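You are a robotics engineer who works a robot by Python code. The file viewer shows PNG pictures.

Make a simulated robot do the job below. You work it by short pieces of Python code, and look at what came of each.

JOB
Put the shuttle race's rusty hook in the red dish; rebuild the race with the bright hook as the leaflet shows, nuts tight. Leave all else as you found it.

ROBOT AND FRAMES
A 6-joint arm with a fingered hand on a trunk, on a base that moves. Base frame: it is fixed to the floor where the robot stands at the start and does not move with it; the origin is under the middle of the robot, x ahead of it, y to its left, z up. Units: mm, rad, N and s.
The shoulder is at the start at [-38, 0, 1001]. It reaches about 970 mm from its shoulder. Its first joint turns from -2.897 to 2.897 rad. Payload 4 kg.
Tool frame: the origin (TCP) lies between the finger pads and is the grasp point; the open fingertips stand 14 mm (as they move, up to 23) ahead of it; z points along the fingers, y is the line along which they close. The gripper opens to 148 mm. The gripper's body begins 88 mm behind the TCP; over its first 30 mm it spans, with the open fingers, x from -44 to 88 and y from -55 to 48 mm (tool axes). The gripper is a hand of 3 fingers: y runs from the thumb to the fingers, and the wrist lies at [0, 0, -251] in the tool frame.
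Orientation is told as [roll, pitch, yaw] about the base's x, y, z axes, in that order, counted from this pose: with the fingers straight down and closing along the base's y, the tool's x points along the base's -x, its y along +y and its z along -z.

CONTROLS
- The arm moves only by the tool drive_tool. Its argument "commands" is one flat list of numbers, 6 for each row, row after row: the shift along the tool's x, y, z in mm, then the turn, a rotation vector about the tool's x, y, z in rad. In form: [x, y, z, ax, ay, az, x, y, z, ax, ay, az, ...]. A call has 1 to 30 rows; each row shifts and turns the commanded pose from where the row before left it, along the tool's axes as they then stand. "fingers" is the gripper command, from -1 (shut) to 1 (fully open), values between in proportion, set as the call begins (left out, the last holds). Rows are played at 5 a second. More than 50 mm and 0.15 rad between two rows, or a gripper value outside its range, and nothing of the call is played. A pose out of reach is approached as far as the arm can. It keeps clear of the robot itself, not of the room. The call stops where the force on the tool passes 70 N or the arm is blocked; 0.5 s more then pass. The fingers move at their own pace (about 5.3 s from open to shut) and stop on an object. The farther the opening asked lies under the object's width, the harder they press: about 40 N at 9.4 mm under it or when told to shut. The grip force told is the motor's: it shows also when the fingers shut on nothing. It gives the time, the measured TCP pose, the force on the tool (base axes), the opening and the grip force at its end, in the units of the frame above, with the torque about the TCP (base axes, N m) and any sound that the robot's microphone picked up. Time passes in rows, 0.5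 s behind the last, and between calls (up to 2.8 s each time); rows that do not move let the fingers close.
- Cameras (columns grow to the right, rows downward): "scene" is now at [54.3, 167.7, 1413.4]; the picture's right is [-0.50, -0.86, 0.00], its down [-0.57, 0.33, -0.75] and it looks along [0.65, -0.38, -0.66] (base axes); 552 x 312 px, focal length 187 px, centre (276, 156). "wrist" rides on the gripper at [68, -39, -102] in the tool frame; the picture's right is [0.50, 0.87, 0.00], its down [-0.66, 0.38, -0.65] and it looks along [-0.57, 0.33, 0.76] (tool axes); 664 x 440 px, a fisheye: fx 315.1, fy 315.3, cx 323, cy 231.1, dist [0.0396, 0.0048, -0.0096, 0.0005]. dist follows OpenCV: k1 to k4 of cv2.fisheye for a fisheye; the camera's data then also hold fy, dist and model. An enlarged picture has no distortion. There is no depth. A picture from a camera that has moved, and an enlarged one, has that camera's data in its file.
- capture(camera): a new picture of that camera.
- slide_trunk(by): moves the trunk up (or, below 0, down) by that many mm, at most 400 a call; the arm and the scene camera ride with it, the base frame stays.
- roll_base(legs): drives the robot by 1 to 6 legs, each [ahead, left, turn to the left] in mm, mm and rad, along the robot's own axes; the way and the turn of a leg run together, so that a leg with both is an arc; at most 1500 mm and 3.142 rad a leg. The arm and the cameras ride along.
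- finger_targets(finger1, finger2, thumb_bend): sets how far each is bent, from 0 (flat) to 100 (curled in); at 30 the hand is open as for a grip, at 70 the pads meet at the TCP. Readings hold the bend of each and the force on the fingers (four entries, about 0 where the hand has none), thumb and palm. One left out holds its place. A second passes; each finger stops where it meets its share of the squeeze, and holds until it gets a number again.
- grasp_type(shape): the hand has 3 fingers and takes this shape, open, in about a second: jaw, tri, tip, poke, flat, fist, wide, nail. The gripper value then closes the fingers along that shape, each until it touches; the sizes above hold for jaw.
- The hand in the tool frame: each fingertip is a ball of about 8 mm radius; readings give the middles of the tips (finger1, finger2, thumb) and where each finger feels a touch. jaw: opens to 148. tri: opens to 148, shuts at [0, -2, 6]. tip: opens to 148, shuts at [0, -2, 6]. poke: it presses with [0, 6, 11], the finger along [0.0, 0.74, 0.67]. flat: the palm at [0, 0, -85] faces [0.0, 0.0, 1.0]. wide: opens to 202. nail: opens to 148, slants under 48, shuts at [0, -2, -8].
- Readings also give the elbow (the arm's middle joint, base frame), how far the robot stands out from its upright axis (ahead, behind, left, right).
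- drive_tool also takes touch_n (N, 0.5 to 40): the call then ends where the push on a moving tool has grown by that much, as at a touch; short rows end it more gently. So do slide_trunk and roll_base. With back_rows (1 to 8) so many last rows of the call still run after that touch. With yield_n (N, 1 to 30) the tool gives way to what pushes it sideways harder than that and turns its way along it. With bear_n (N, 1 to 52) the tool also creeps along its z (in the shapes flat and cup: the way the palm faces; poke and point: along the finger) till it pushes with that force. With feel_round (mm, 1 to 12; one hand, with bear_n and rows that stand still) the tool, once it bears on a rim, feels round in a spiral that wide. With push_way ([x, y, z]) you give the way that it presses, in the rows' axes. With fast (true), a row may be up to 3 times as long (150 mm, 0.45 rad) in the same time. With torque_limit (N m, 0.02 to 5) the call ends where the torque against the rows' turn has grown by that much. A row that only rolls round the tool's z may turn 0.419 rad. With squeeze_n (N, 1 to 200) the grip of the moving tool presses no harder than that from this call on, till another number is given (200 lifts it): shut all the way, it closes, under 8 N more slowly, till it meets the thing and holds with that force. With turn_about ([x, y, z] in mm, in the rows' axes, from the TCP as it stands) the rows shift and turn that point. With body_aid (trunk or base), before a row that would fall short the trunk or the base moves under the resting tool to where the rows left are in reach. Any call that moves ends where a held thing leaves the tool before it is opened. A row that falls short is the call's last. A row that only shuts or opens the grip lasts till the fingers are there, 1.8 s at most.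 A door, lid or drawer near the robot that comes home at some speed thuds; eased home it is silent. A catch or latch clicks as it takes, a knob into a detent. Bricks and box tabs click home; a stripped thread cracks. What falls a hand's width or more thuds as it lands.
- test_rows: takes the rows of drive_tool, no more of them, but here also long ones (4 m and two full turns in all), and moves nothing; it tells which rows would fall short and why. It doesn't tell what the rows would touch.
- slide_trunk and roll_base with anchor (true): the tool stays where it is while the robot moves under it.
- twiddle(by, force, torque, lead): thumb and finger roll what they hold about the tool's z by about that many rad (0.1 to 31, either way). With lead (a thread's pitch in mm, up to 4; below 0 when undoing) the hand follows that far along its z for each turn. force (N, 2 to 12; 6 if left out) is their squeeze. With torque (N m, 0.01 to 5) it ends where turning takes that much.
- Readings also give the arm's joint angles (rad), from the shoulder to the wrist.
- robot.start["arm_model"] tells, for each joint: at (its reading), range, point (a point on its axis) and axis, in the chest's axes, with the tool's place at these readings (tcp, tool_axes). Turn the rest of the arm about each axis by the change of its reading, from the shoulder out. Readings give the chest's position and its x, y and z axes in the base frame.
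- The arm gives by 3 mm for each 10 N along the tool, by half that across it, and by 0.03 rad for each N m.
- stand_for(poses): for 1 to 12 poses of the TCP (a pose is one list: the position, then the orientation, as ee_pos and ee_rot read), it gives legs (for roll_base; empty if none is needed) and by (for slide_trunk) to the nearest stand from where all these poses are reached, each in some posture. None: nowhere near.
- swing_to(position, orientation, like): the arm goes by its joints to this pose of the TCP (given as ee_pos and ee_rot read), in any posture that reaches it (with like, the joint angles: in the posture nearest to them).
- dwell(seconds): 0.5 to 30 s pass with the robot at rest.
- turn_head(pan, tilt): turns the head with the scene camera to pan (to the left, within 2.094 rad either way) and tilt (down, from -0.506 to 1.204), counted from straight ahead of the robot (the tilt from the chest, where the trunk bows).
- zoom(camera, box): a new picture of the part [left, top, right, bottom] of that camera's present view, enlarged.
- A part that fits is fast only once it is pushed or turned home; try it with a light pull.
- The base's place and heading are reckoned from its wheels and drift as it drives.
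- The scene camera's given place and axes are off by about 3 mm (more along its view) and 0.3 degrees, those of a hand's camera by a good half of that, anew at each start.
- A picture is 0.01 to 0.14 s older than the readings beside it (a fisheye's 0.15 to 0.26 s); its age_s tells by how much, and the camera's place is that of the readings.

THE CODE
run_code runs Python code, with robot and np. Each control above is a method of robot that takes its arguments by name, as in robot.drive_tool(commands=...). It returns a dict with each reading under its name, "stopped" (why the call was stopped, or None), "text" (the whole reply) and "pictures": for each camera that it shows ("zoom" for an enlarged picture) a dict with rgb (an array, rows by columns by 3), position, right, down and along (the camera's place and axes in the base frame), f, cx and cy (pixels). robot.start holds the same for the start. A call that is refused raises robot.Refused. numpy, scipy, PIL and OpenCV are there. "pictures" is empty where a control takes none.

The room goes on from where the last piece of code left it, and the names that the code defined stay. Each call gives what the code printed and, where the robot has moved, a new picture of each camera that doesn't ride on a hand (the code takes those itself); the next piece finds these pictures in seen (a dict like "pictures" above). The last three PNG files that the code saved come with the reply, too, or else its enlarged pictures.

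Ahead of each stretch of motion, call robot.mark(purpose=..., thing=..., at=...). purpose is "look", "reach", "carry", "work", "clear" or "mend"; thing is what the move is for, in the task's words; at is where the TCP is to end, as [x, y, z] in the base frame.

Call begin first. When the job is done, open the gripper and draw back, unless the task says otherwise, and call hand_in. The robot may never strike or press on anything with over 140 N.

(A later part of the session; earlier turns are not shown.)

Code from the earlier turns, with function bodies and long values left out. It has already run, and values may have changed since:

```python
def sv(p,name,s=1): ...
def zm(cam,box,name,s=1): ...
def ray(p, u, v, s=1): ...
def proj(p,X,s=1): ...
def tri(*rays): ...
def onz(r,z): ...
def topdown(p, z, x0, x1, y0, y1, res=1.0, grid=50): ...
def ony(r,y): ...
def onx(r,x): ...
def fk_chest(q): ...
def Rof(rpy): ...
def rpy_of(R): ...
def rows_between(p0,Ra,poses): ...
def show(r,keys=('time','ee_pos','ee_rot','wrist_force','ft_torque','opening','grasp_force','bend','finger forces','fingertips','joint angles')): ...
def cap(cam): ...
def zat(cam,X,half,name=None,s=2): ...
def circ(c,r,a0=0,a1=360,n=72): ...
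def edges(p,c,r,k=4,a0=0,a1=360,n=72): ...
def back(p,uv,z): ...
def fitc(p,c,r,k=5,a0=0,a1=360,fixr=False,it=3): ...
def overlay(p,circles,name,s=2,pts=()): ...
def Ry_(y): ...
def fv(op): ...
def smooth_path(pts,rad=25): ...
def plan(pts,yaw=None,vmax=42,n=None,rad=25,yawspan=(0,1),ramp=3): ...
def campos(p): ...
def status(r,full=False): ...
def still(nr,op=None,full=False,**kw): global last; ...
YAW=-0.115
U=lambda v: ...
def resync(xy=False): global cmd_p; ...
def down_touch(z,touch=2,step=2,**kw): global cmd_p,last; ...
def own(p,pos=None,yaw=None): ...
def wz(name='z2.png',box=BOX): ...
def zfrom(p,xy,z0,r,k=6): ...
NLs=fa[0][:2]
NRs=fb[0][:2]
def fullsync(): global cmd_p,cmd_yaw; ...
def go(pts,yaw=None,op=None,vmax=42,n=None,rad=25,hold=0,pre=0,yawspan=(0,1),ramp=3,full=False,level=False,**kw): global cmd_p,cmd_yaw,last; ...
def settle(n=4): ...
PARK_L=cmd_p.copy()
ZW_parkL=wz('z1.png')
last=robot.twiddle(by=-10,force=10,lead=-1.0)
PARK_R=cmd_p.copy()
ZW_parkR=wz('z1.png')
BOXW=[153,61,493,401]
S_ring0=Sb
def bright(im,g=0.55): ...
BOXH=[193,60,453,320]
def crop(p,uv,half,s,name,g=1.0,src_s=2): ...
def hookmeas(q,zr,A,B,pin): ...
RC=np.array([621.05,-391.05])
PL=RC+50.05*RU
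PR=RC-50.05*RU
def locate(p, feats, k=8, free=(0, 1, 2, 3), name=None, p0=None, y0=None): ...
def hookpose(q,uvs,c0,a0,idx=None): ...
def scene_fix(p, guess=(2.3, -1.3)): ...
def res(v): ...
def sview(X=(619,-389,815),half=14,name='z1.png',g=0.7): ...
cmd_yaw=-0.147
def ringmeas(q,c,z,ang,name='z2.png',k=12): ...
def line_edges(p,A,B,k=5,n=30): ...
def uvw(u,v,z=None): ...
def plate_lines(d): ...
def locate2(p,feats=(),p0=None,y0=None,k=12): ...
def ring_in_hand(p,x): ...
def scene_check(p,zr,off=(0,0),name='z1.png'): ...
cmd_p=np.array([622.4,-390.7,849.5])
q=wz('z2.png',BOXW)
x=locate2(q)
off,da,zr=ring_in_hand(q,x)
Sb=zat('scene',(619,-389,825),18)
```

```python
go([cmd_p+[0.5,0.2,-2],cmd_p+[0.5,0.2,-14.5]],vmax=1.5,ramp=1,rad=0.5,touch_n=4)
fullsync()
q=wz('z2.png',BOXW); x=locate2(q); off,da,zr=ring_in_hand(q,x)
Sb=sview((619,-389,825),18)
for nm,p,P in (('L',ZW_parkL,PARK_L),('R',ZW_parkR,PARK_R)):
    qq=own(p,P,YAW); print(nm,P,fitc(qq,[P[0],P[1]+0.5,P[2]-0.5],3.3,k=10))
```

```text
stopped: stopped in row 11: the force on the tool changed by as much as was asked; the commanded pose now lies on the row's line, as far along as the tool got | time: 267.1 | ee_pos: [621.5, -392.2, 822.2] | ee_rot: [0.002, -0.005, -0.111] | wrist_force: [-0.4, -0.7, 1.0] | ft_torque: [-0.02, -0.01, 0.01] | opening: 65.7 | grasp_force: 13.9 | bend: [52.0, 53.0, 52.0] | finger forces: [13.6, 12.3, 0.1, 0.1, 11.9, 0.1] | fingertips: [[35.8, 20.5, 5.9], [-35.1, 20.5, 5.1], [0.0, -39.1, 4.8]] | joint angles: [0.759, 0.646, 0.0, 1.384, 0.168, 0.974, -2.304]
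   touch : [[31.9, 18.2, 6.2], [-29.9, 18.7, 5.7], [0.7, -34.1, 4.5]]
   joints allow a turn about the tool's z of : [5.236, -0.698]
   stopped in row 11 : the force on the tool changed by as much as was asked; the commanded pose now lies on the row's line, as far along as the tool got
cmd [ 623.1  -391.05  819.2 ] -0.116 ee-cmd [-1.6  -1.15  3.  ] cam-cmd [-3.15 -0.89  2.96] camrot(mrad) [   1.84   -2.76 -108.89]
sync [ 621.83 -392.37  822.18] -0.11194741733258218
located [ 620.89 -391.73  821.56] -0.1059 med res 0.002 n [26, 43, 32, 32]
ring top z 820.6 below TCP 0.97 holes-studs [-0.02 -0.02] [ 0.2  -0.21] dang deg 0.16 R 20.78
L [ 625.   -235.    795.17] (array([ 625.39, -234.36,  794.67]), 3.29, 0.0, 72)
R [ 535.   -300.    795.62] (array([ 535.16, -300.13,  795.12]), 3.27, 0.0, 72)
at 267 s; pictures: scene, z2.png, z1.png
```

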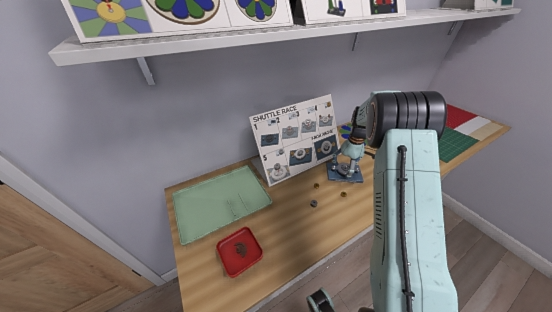

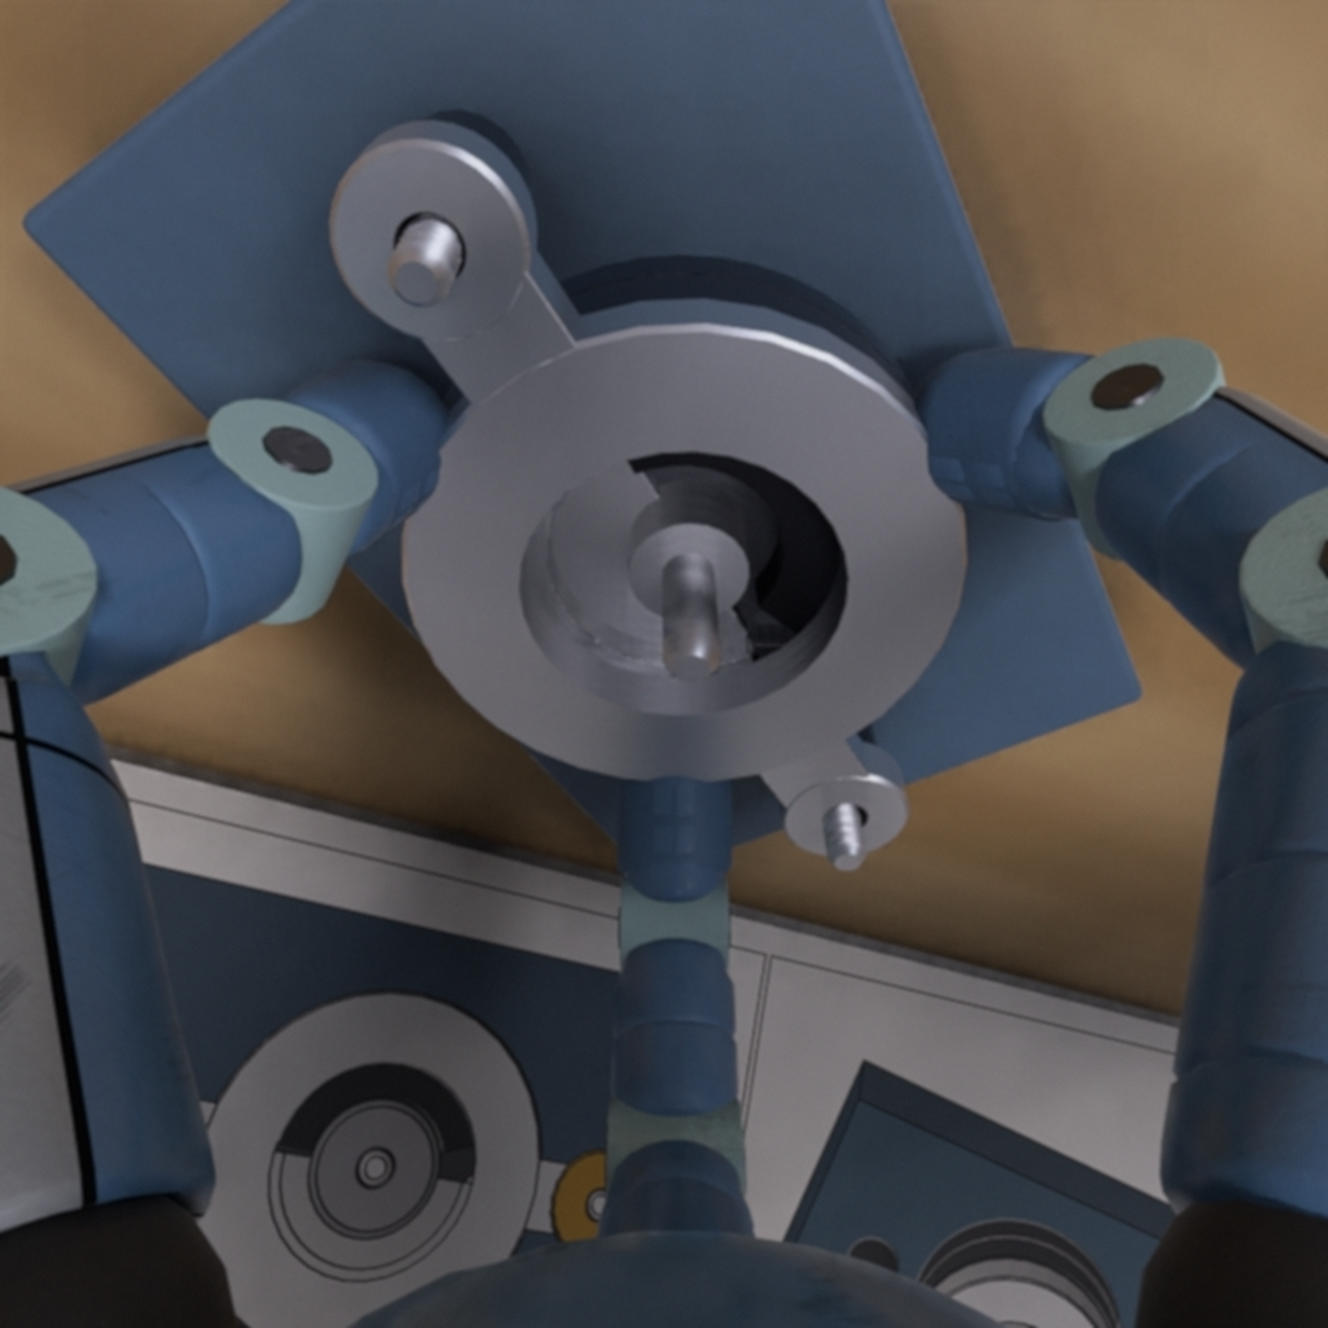

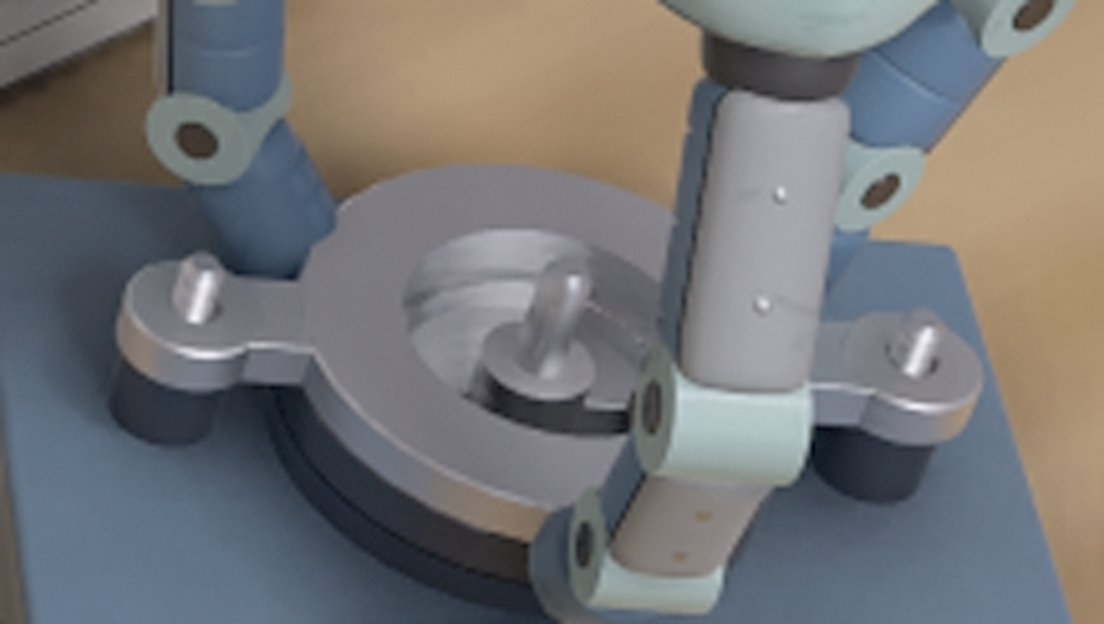

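```python
robot.mark(purpose='clear',thing='race ring',at=[621.5,-392,850])
still(3,op=80)
go([cmd_p+[0,0,26]],n=2,ramp=1)
robot.mark(purpose='reach',thing='left nut',at=[624.7,-234.5,796])
go([[cmd_p[0],cmd_p[1],868],[624.7,-234.5,858],[624.7,-234.5,816]],yaw=YAW,op=35,n=10,rad=30,hold=1)
```

```text
stopped: None | time: 268.4 | ee_pos: [621.6, -392.3, 821.9] | ee_rot: [0.002, -0.005, -0.111] | wrist_force: [-0.3, 0.3, -0.3] | ft_torque: [0.0, -0.01, 0.01] | opening: 80.2 | grasp_force: 0.1 | bend: [48.0, 48.0, 48.0] | finger forces: [0.0, 0.1, 0.0, 0.0, 0.1, 0.1] | fingertips: [[42.3, 23.9, 7.0], [-42.1, 23.9, 5.8], [-0.4, -47.4, 4.7]] | joint angles: [0.757, 0.646, 0.0, 1.384, 0.168, 0.972, -2.304]
   mean force : [-0.12, -0.09, 0.51]
   joints allow a turn about the tool's z of : [5.236, -0.698]
cmd [ 621.83 -392.37  822.18] -0.112 ee-cmd [-0.23  0.07 -0.28] cam-cmd [-1.85  0.36 -0.32] camrot(mrad) [   1.23   -3.11 -108.97]
stopped: None | time: 269.3 | ee_pos: [621.8, -392.0, 848.6] | ee_rot: [0.0, -0.005, -0.111] | wrist_force: [0.6, 0.0, -0.4] | ft_torque: [0.01, 0.03, 0.03] | opening: 80.2 | grasp_force: 0.2 | bend: [48.0, 48.0, 48.0] | finger forces: [0.0, 0.1, 0.0, 0.0, 0.0, 0.0] | fingertips: [[42.3, 23.9, 7.0], [-42.1, 23.9, 5.8], [-0.4, -47.4, 4.7]] | joint angles: [0.764, 0.613, 0.0, 1.365, 0.162, 1.025, -2.3]
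   joints allow a turn about the tool's z of : [5.236, -0.698]
cmd [ 621.83 -392.37  848.18] -0.112 ee-cmd [-0.03  0.37  0.42] cam-cmd [-0.75 -0.56  1.44] camrot(mrad) [   0.32   -1.57 -111.06]
stopped: None | time: 271.5 | ee_pos: [622.7, -233.6, 816.0] | ee_rot: [0.007, -0.007, -0.12] | wrist_force: [0.1, 0.1, 0.6] | ft_torque: [0.03, 0.03, -0.01] | opening: 36.7 | grasp_force: 0.2 | bend: [61.0, 61.0, 60.0] | finger forces: [0.0, 0.1, 0.1, 0.0, 0.0, 0.0] | fingertips: [[21.6, 13.1, 5.6], [-22.1, 12.1, 6.1], [0.4, -26.4, 4.8]] | joint angles: [0.518, 0.426, 0.0, 1.777, 0.15, 0.77, -2.072]
   joints allow a turn about the tool's z of : [5.061, -0.873]
cmd [ 624.7 -234.5  816. ] -0.115 ee-cmd [-2.   0.9  0. ] cam-cmd [-0.22  1.77  0.99] camrot(mrad) [   5.12   -5.63 -118.49]
at 272 s; pictures: scene
```

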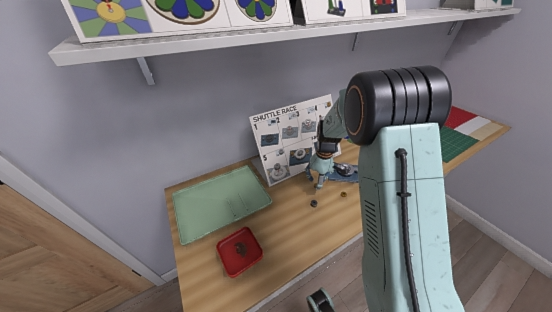

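```python
resync()
q=wz('z2.png')
f=fitc(q,[624.7,-234.5,794.3],3.28,k=14); f2=fitc(q,f[0]-[0,0,0.6],11.2,k=5); print(f,f2)
overlay(q,[f[:2],f2[:2]],'z2.png')
S_ringon=sview((619,-389,825),18)
for p in (S_ring0,S_ringon): print(fitc(p,[619.3,-389.5,821.3],21.1,k=4),[fitc(p,[*P,821.3],9.5,k=3)[0] for P in (NLs,NRs)])
```

```text
(array([ 622.83, -234.71,  794.3 ]), 3.22, 0.0, 72) (array([ 622.62, -234.82,  793.7 ]), 11.1, 0.06, 68)
(array([ 618.91, -389.62,  821.3 ]), 21.12, 0.1, 60) [array([ 648.84, -347.92,  821.3 ]), array([ 588.1 , -429.83,  821.3 ])]
(array([ 618.39, -389.33,  821.3 ]), 21.3, 0.07, 41) [array([ 647.04, -349.92,  821.3 ]), array([ 588.52, -430.18,  821.3 ])]
at 272 s; pictures: z2.png, z1.png
```

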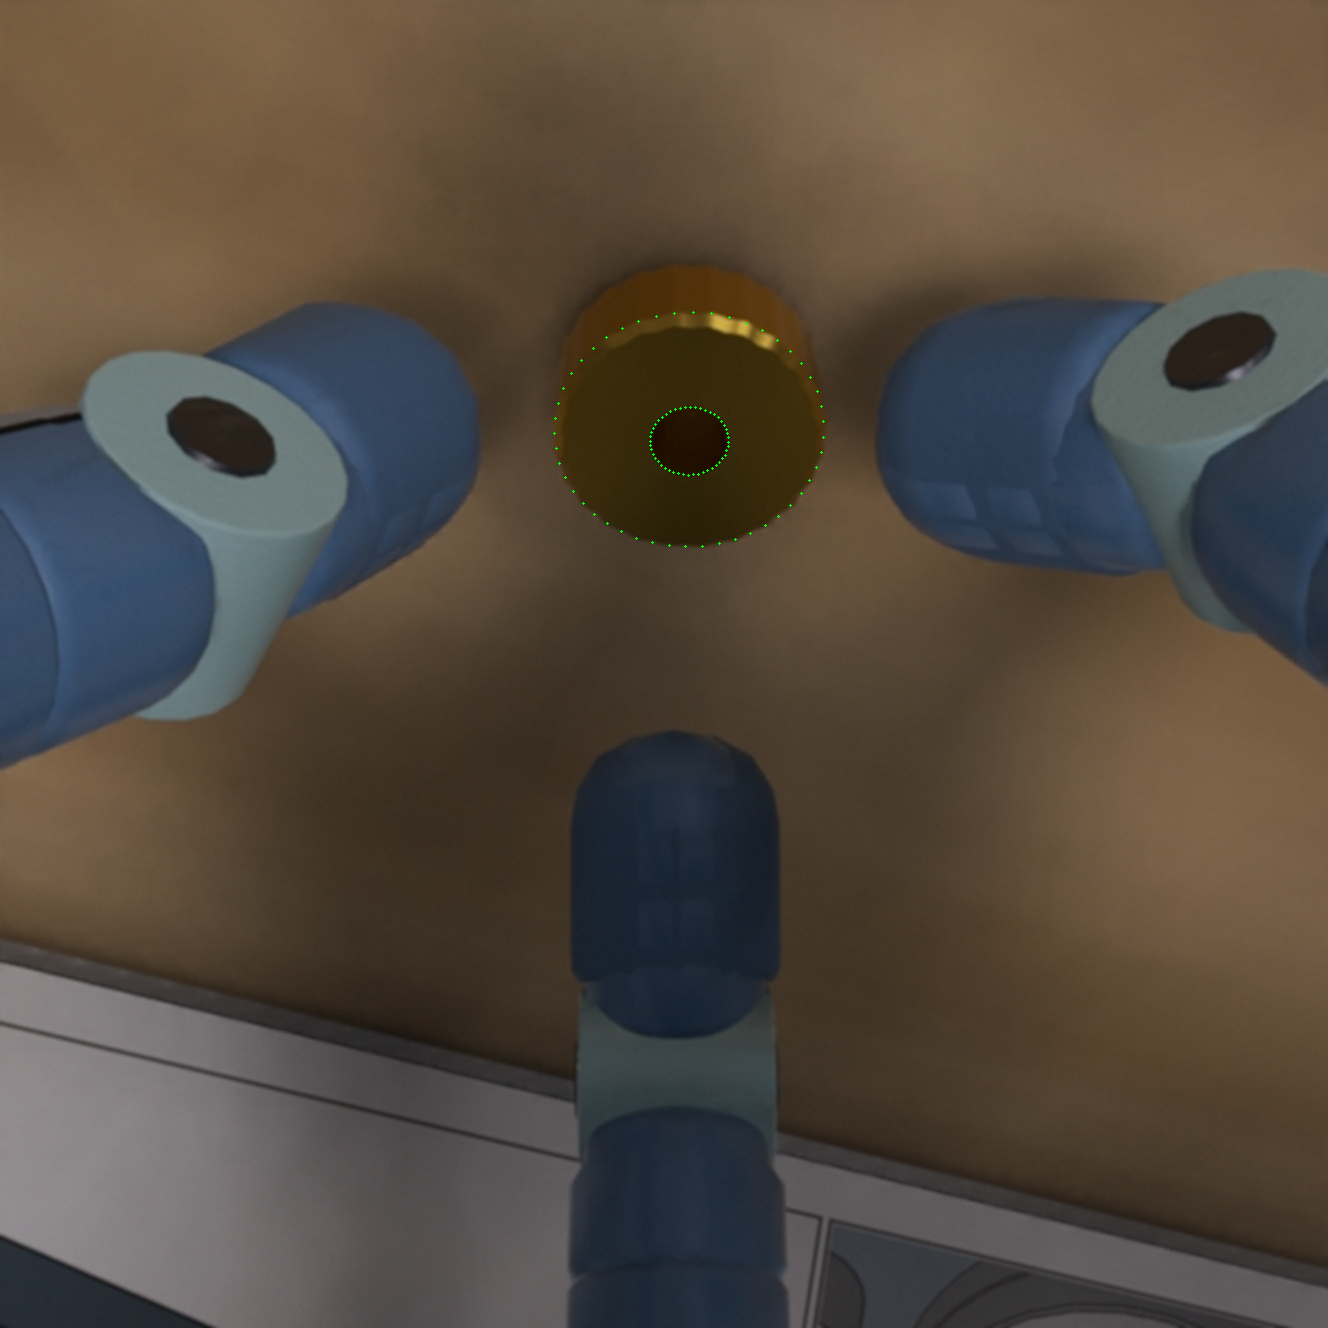

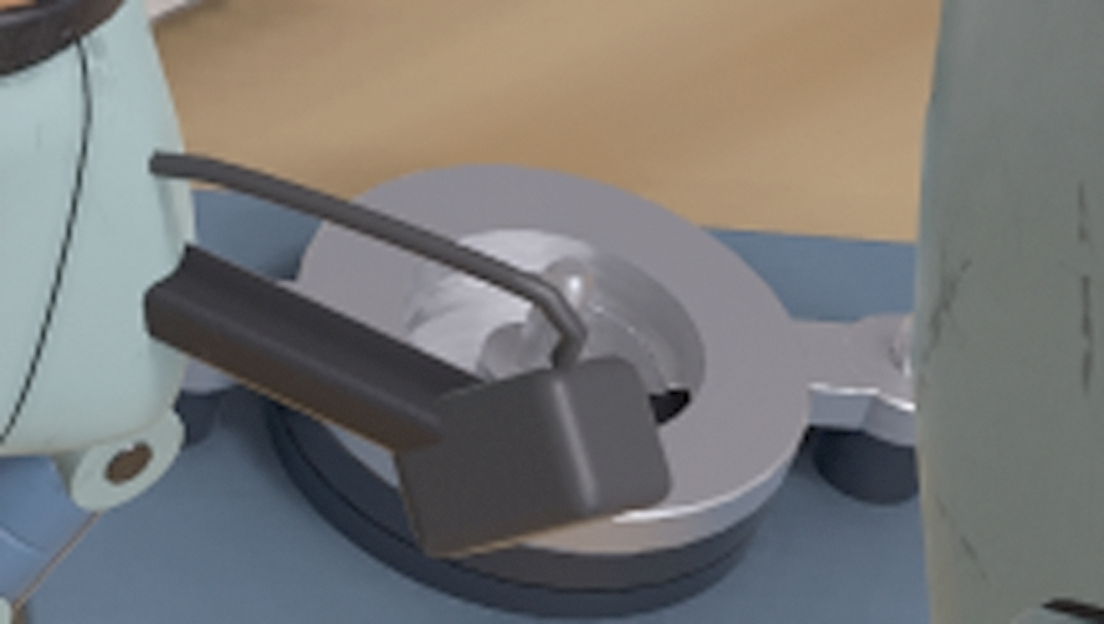

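```python
go([[623.6,-234.5,796.2]],n=5,op=30,hold=1)
q=wz('z1.png'); f=fitc(q,[*cmd_p[:2],794.2],3.28,k=14); f2=fitc(q,f[0]-[0,0,0.6],11.2,k=5); print(f,f2)
d=np.clip(f[0][:2]-cmd_p[:2],-1.5,1.5)*0.7
go([cmd_p+[*d,0]],n=1,op=0,squeeze_n=10,hold=4)
q_nL0=wz('z2.png'); f=fitc(q_nL0,[*cmd_p[:2],794.2],3.28,k=14); f2=fitc(q_nL0,f[0]-[0,0,0.6],11.2,k=5); print(f,f2)
assert 13<last['opening']<22
robot.mark(purpose='carry',thing='left nut',at=[PL[0],PL[1],840])
go([[cmd_p[0],cmd_p[1],868],[*PL,872],[*PL,853]],rad=25,vmax=32,level=4,hold=1)
```

```text
stopped: None | time: 272.8 | ee_pos: [623.6, -232.6, 795.2] | ee_rot: [0.007, -0.007, -0.12] | wrist_force: [0.1, -0.3, -0.4] | ft_torque: [0.0, 0.02, -0.02] | opening: 29.4 | grasp_force: 0.1 | bend: [62.0, 62.0, 63.0] | finger forces: [0.0, 0.1, 0.0, 0.0, 0.0, 0.0] | fingertips: [[20.1, 11.8, 6.2], [-20.0, 11.5, 6.3], [-0.3, -22.8, 5.4]] | joint angles: [0.513, 0.461, 0.0, 1.787, 0.157, 0.724, -2.077]
   joints allow a turn about the tool's z of : [5.061, -0.873]
cmd [ 623.6 -234.5  796.2] -0.115 ee-cmd [ 0.   1.9 -1. ] cam-cmd [-0.2   1.58 -0.36] camrot(mrad) [   5.15   -4.92 -118.33]
(array([ 623.34, -235.12,  794.2 ]), 3.28, 0.0, 72) (array([ 623.16, -235.19,  793.6 ]), 11.33, 0.05, 68)
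stopped: None | time: 274.8 | ee_pos: [623.7, -232.7, 795.1] | ee_rot: [0.007, -0.007, -0.12] | wrist_force: [-0.1, 0.2, -0.9] | ft_torque: [-0.02, 0.04, 0.01] | opening: 17.8 | grasp_force: 7.5 | bend: [64.0, 66.0, 66.0] | finger forces: [6.7, 5.7, 0.1, 0.1, 6.8, 0.0] | fingertips: [[15.5, 9.7, 5.1], [-14.6, 7.7, 5.2], [0.1, -15.0, 5.9]] | joint angles: [0.513, 0.461, 0.0, 1.787, 0.157, 0.724, -2.075]
   mean force : [0.06, -0.04, 0.04]
   touch : [[11.7, 5.5, 5.4], [-9.1, 4.9, 5.1], [2.0, -10.1, 5.6]]
   joints allow a turn about the tool's z of : [5.061, -0.873]
cmd [ 623.42 -234.94  796.2 ] -0.115 ee-cmd [ 0.28  2.24 -1.1 ] cam-cmd [ 0.    1.99 -0.45] camrot(mrad) [   5.04   -5.15 -118.46]
(array([ 623.75, -233.12,  794.2 ]), 3.33, 0.0, 72) (array([ 623.56, -233.25,  793.6 ]), 11.48, 0.08, 60)
stopped: None | time: 277.3 | ee_pos: [651.1, -351.1, 852.7] | ee_rot: [0.0, 0.002, -0.12] | wrist_force: [-1.0, 0.7, -0.9] | ft_torque: [0.01, 0.0, -0.01] | opening: 18.1 | grasp_force: 9.0 | bend: [64.0, 66.0, 66.0] | finger forces: [8.3, 6.2, 0.1, 0.1, 7.9, 0.0] | fingertips: [[15.5, 8.3, 5.1], [-14.6, 7.7, 5.2], [0.1, -15.0, 5.9]] | joint angles: [0.675, 0.59, 0.0, 1.374, 0.141, 1.031, -2.192]
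   touch : [[11.6, 5.6, 5.5], [-9.2, 5.3, 5.2], [2.7, -9.3, 5.8]]
   joints allow a turn about the tool's z of : [5.061, -0.698]
cmd [ 650.26 -350.41  853.  ] -0.115 ee-cmd [ 0.84 -0.69 -0.3 ] cam-cmd [ 0.63 -0.22 -0.98] camrot(mrad) [   0.19    4.15 -117.24]
at 277 s; pictures: scene, z1.png, z2.png
```

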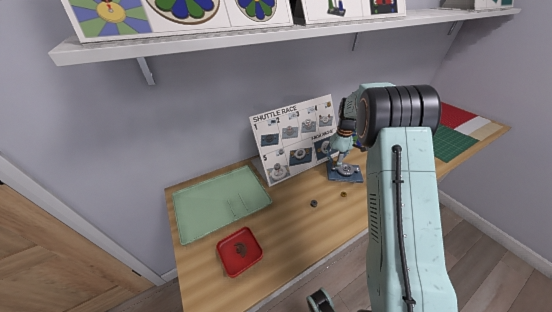

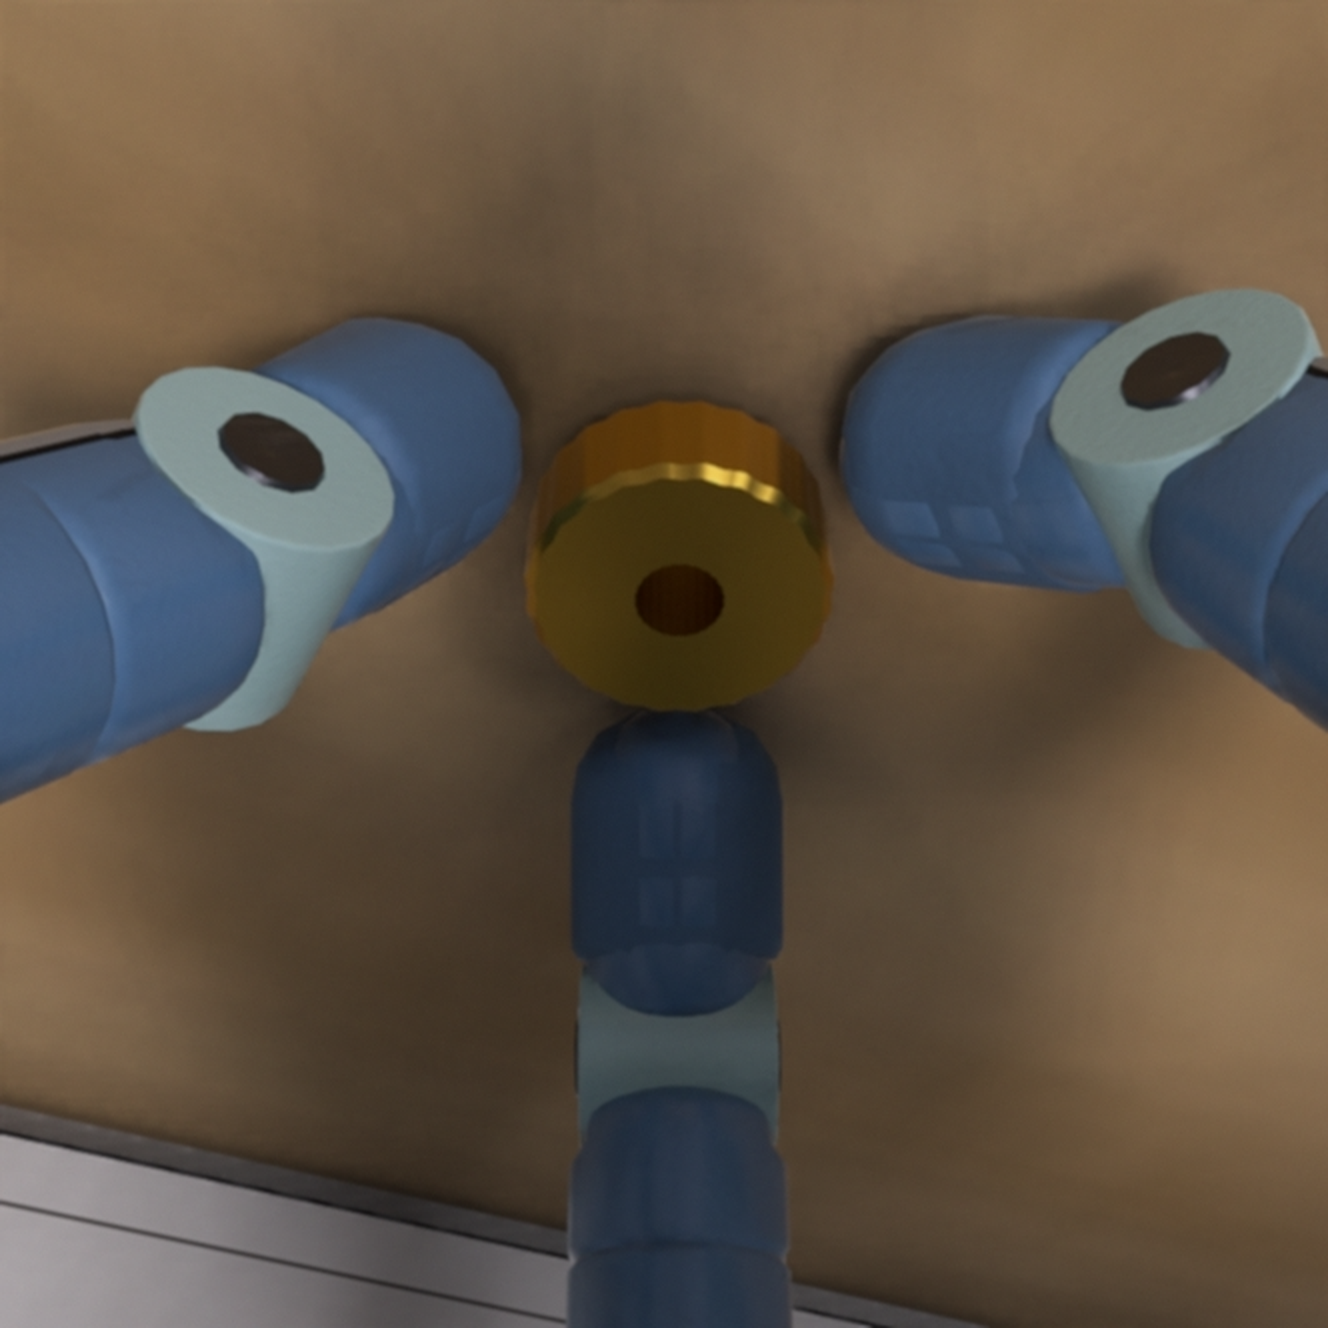

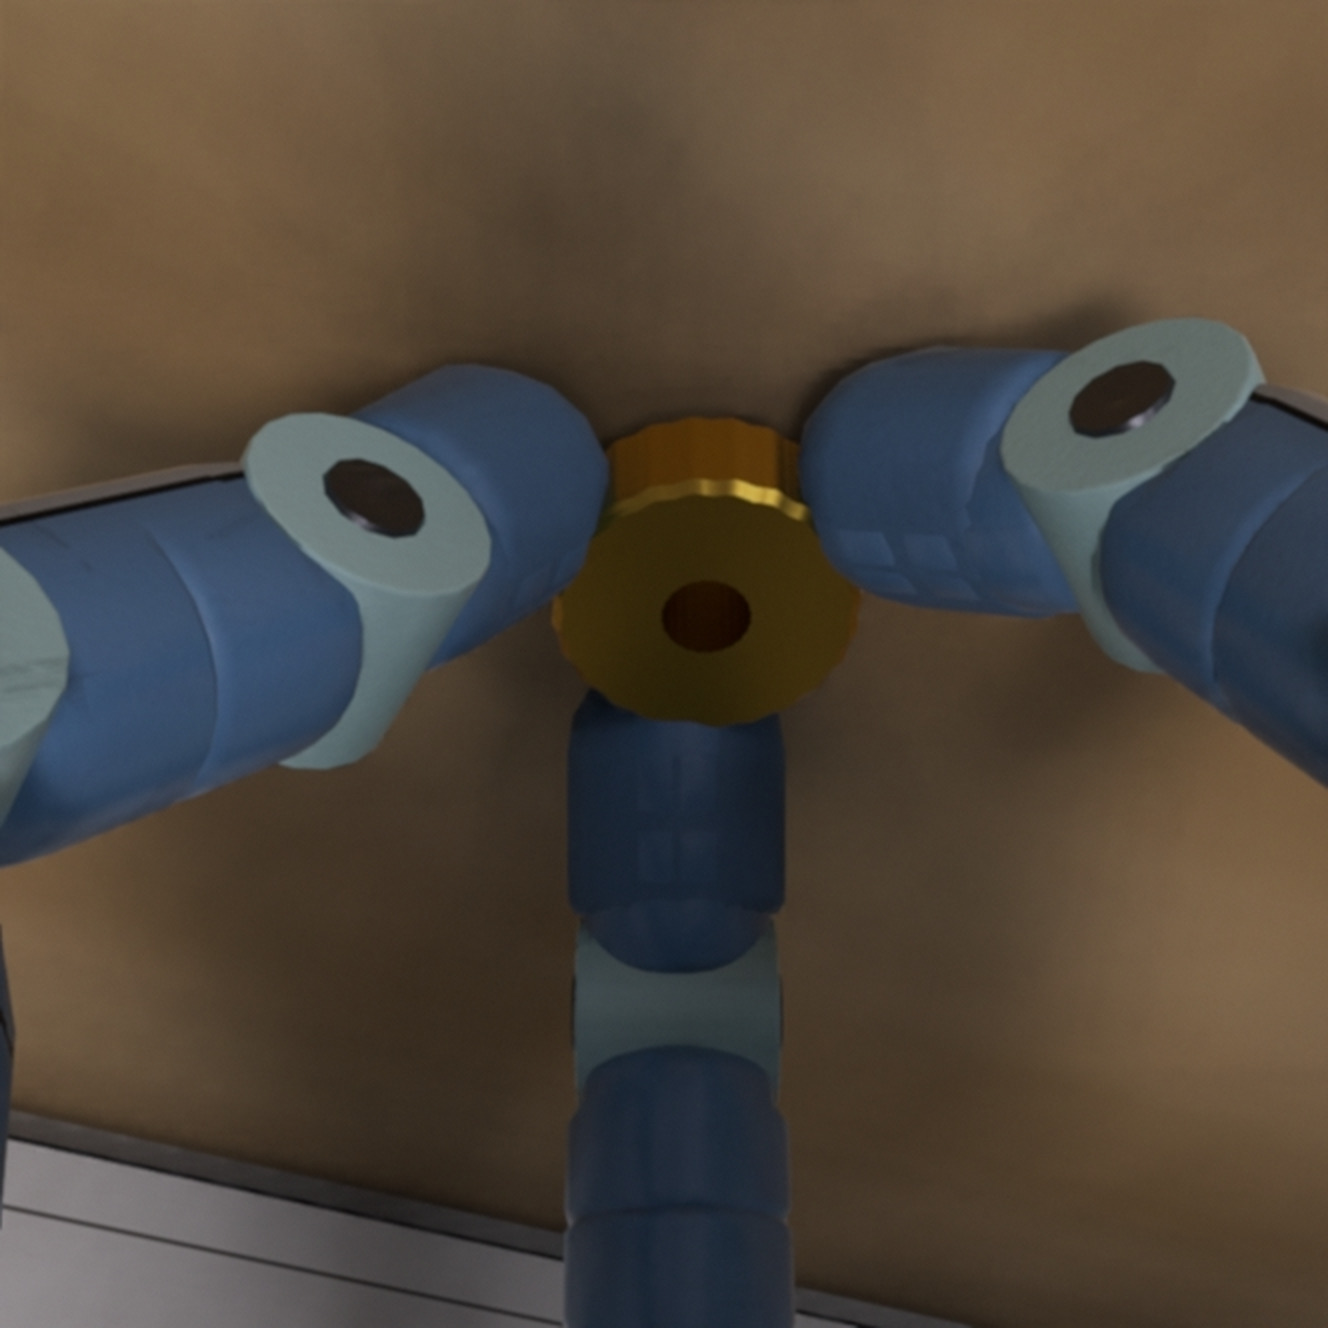

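```python
fullsync()
q=wz('z2.png',BOXH); q_nL1=q
Sb=sview((*PL,835),12)
```

```text
sync [ 652.09 -351.16  852.36] -0.12061849976911124
at 277 s; pictures: z2.png, z1.png
```

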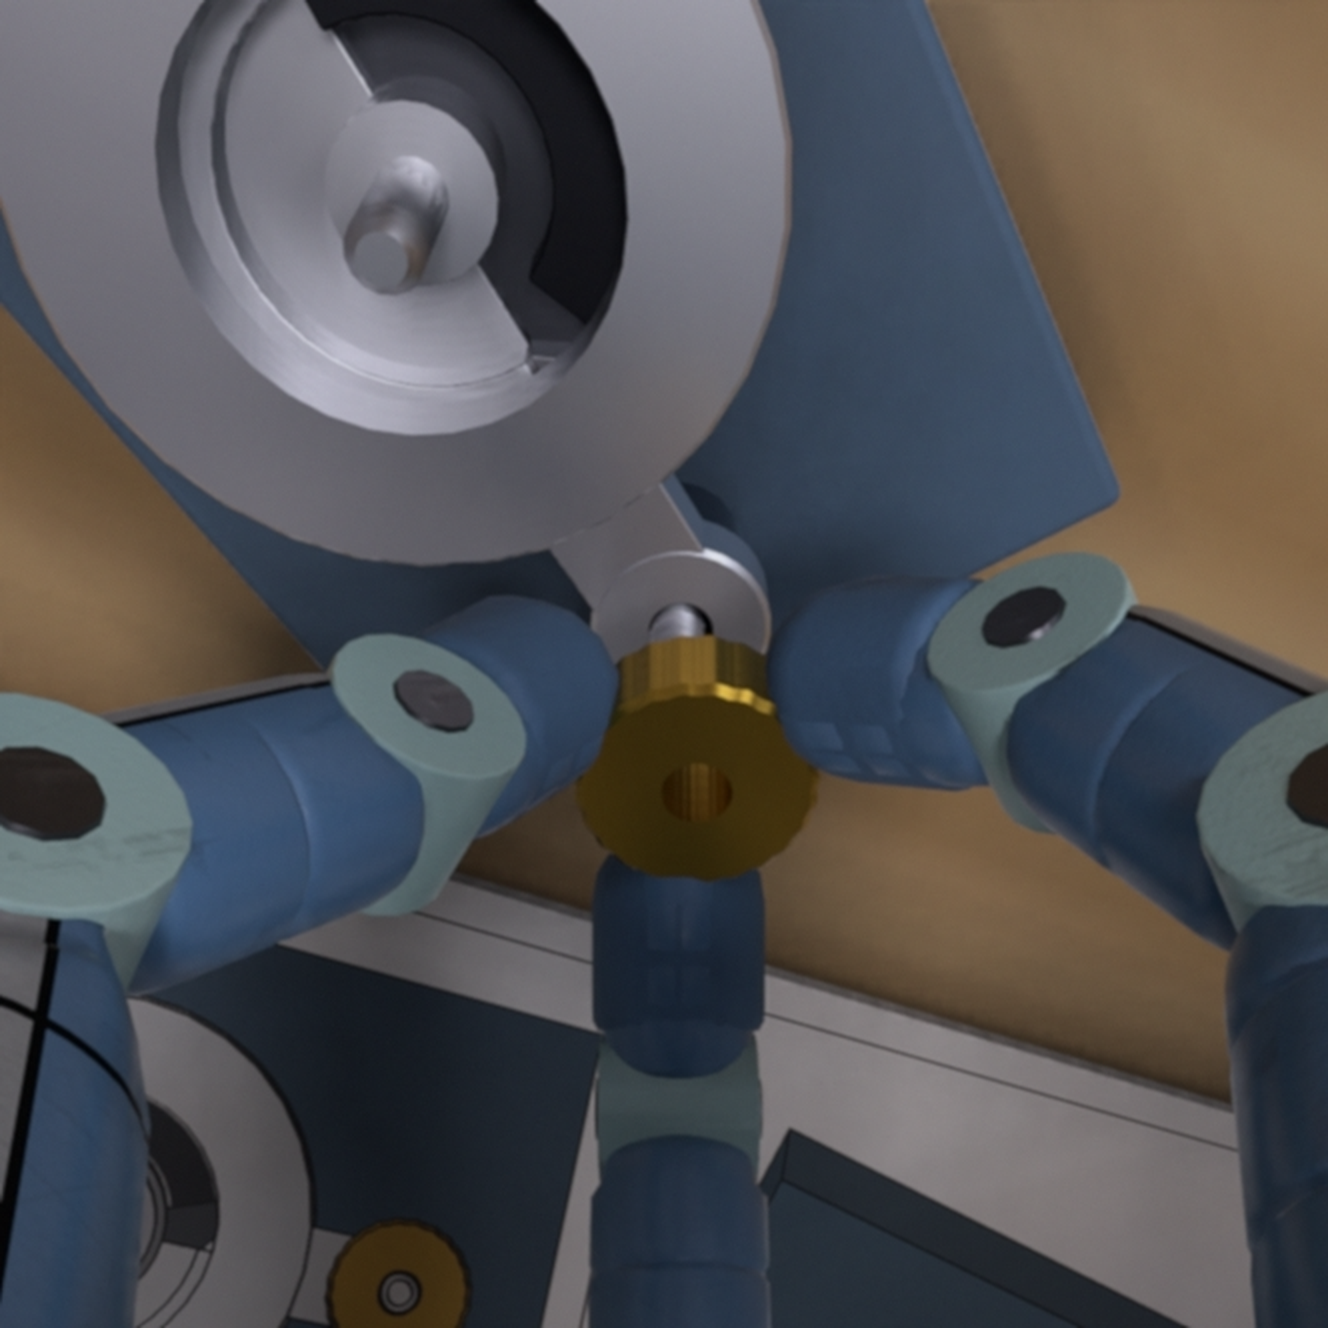

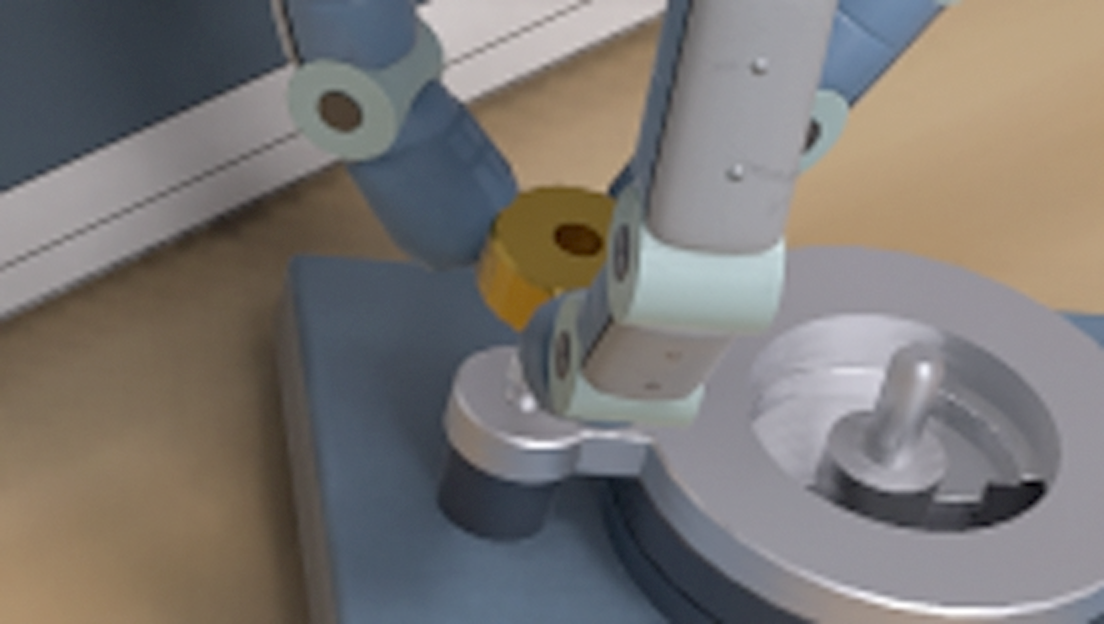

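```python
def lat_of(p,P):
    v=U(np.array(P[:2])-p['position'][:2]); return np.array([-v[1],v[0]]),v
def nut_off(pw,ps,P,Ps,dz=1.0,rr=3.28,name=True):
    x=locate2(pw,[([*(RC+[0.0,0.0]),821.3],20.7)])
    q=own(pw,x[:3],x[3]); z=x[2]-dz
    fw=fitc(q,[x[0],x[1]+1,z],rr,k=12); lw,vw=lat_of(q,P)
    ow=fw[0][:2]-P
    fs=fitc(ps,[*(Ps+ow),z-0.7],rr,k=6); ls,vs=lat_of(ps,Ps); os_=fs[0][:2]-Ps
    o=np.linalg.solve(np.array([lw,ls]),[ow@lw,os_@ls])
    print('wrist off',ow,fw[1:],'| scene off',os_,fs[1:],'| combined',o,'top z',round(z,2))
    if name: overlay(q,[fw[:2],(np.r_[P,821.3],2.9),(np.r_[RC,821.3],20.7)],'z2.png'); overlay(ps,[fs[:2],(np.r_[Ps,821.3],2.9)],'z1.png')
    return x,o
x,o=nut_off(q_nL1,Sb,PL,NLs)
```

```text
Traceback (most recent call last):
  File "code74", line 14, in <module>
    x,o=nut_off(q_nL1,Sb,PL,NLs)
        ~~~~~~~^^^^^^^^^^^^^^^^^
  File "code74", line 5, in nut_off
    x=locate2(pw,[([*(RC+[0.0,0.0]),821.3],20.7)])
  File "code65", line 11, in locate2
    s=least_squares(res,x,loss='cauchy',f_scale=0.15 if kk<k else 0.5,x_scale=[1,1,1,.02]); x=s.x
  File "code65", line 10, in res
    return np.concatenate([(back(q,e,ZP)[:,:2]-RC)@l[2]-l[3] for e,l in zip(E,Ls) if len(e)]+[np.linalg.norm(back(q,e,f[0][2])[:,:2]-f[0][:2],axis=1)-f[1] for e,f in zip(Ec,feats) if len(e)])
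           ~~~~~~~~~~~~~~^^^^^^^^^^^^^^^^^^^^^^^^^^^^^^^^^^^^^^^^^^^^^^^^^^^^^^^^^^^^^^^^^^^^^^^^^^^^^^^^^^^^^^^^^^^^^^^^^^^^^^^^^^^^^^^^^^^^^^^^^^^^^^^^^^^^^^^^^^^^^^^^^^^^^^^^^^^^^^^^^^^^^^
ValueError: need at least one array to concatenate
at 277 s; pictures: none, as the robot has not moved
```

```python
def nut_off(pw,ps,P,Ps,dz=1.0,rr=3.28,name=True):
    x=locate(pw,[([*RC,821.3],20.7),([*RC,820.6],35.3,-60,130),([*P,821.3],3.5,150,260),([*P,820.7],9.7,150,260)],k=10,free=(0,1,2,3))
    q=own(pw,x[:3],x[3]); z=x[2]-dz
    fw=fitc(q,[x[0],x[1]+1,z],rr,k=12); lw,vw=lat_of(q,P)
    ow=fw[0][:2]-P
    fs=fitc(ps,[*(Ps+ow),z-0.7],rr,k=6); ls,vs=lat_of(ps,Ps); os_=fs[0][:2]-Ps
    o=np.linalg.solve(np.array([lw,ls]),[ow@lw,os_@ls])
    print('wrist off',ow,fw[1:],'| scene off',os_,fs[1:],'| combined',o,'top z',round(z,2))
    if name: overlay(q,[fw[:2],(np.r_[P,821.3],2.9),(np.r_[RC,821.3],20.7),(np.r_[P,797.5],7.85)],'z2.png',pts=[uvw(73.9,49.2)]); overlay(ps,[fs[:2],(np.r_[Ps,821.3],2.9)],'z1.png')
    return x,o
x,o=nut_off(q_nL1,Sb,PL,NLs)
```

```text
located [ 650.57 -350.8   851.54] -0.1211 med res 0.125 n 235
wrist off [-0.33  0.9 ] (3.35, 0.04, 68) | scene off [-0.41 -1.58] (3.33, 0.07, 72) | combined [-1.74  0.24] top z 850.54
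at 277 s; pictures: z2.png, z1.png
```

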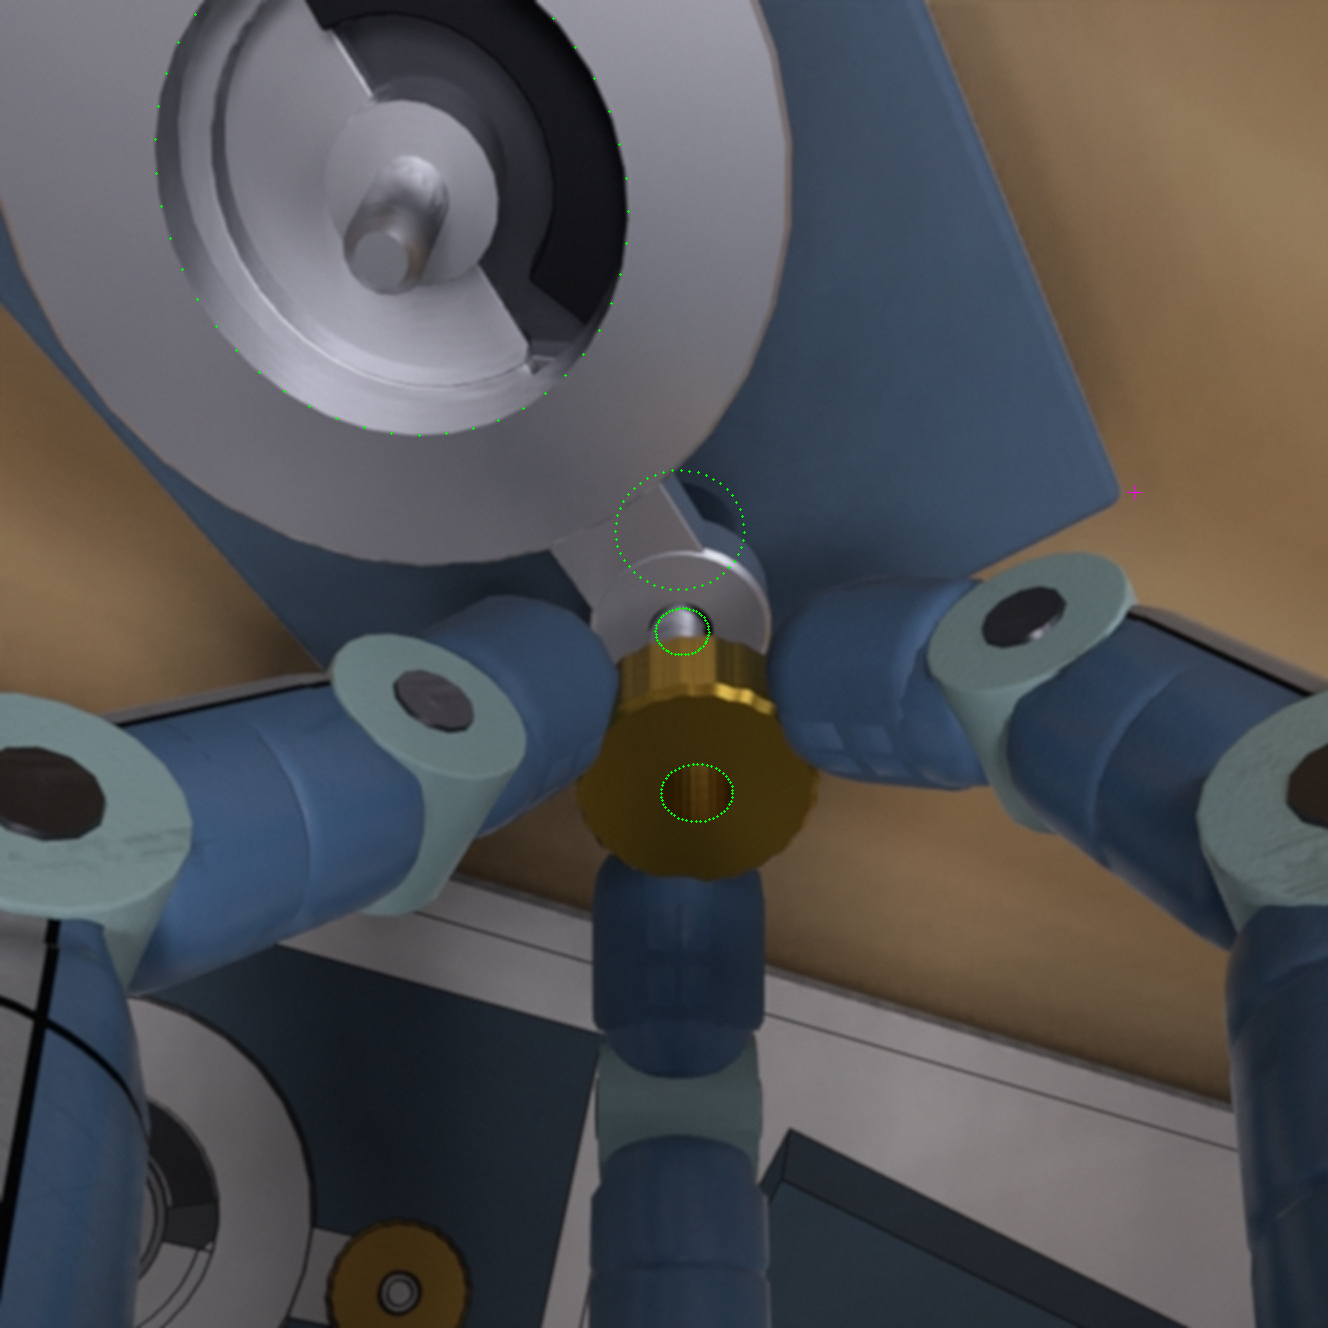

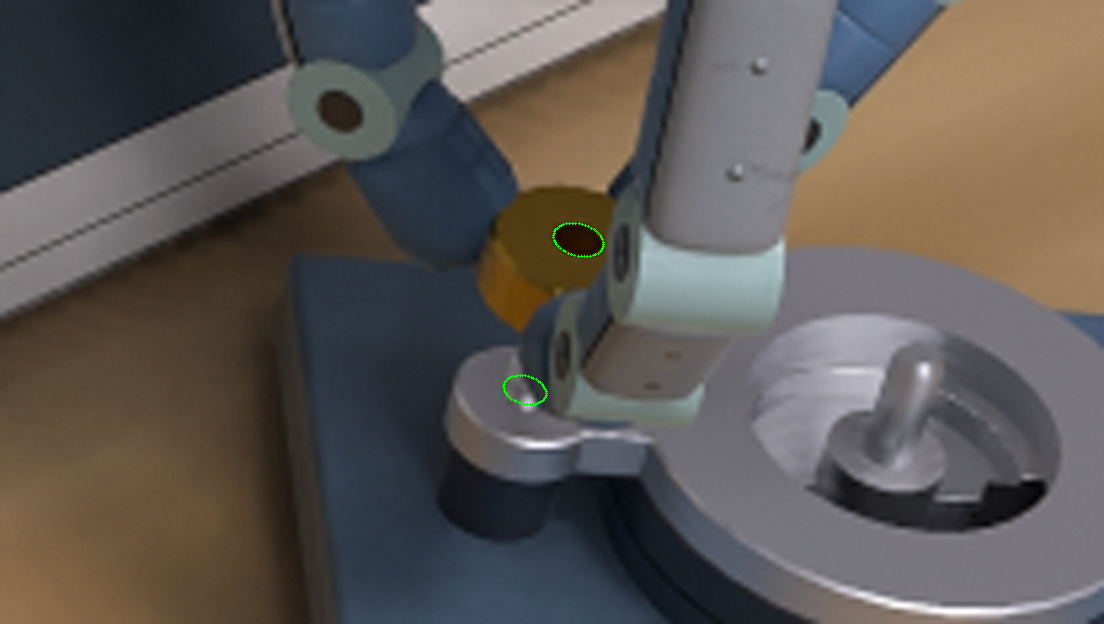

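```python
go([cmd_p+[1.9,-0.5,-2.5],cmd_p+[1.9,-0.5,-7]],vmax=2.5,ramp=1,rad=1,hold=2)
q=wz('z2.png',BOXH); Sb=zat('scene',(*PL,835),12)
x,o=nut_off(q,Sb,PL,NLs,dz=-0.5)
```

```text
stopped: None | time: 278.6 | ee_pos: [652.8, -350.4, 845.8] | ee_rot: [0.0, 0.002, -0.12] | wrist_force: [-0.4, -0.2, 0.2] | ft_torque: [-0.02, 0.06, 0.01] | opening: 17.6 | grasp_force: 9.6 | bend: [65.0, 66.0, 66.0] | finger forces: [8.8, 7.2, 0.0, 0.0, 9.1, 0.0] | fingertips: [[15.5, 8.3, 5.1], [-14.6, 7.7, 5.2], [0.1, -15.0, 5.9]] | joint angles: [0.672, 0.602, 0.0, 1.37, 0.141, 1.023, -2.19]
   mean force : [0.32, -0.09, -0.18]
   touch : [[11.6, 5.9, 4.1], [-9.1, 4.8, 4.6], [0.9, -10.4, 6.2]]
   joints allow a turn about the tool's z of : [5.061, -0.698]
cmd [ 653.99 -351.66  845.36] -0.121 ee-cmd [-1.19  1.26  0.44] cam-cmd [-1.93  0.15  0.59] camrot(mrad) [   0.64    4.12 -119.1 ]
located [ 652.8  -351.22  844.22] -0.1195 med res 0.135 n 226
wrist off [ 0.93 -0.12] (3.28, 0.04, 67) | scene off [ 1.12 -0.83] (3.28, 0.06, 72) | combined [ 0.69 -0.24] top z 844.72
at 279 s; pictures: scene, z2.png, z1.png
```

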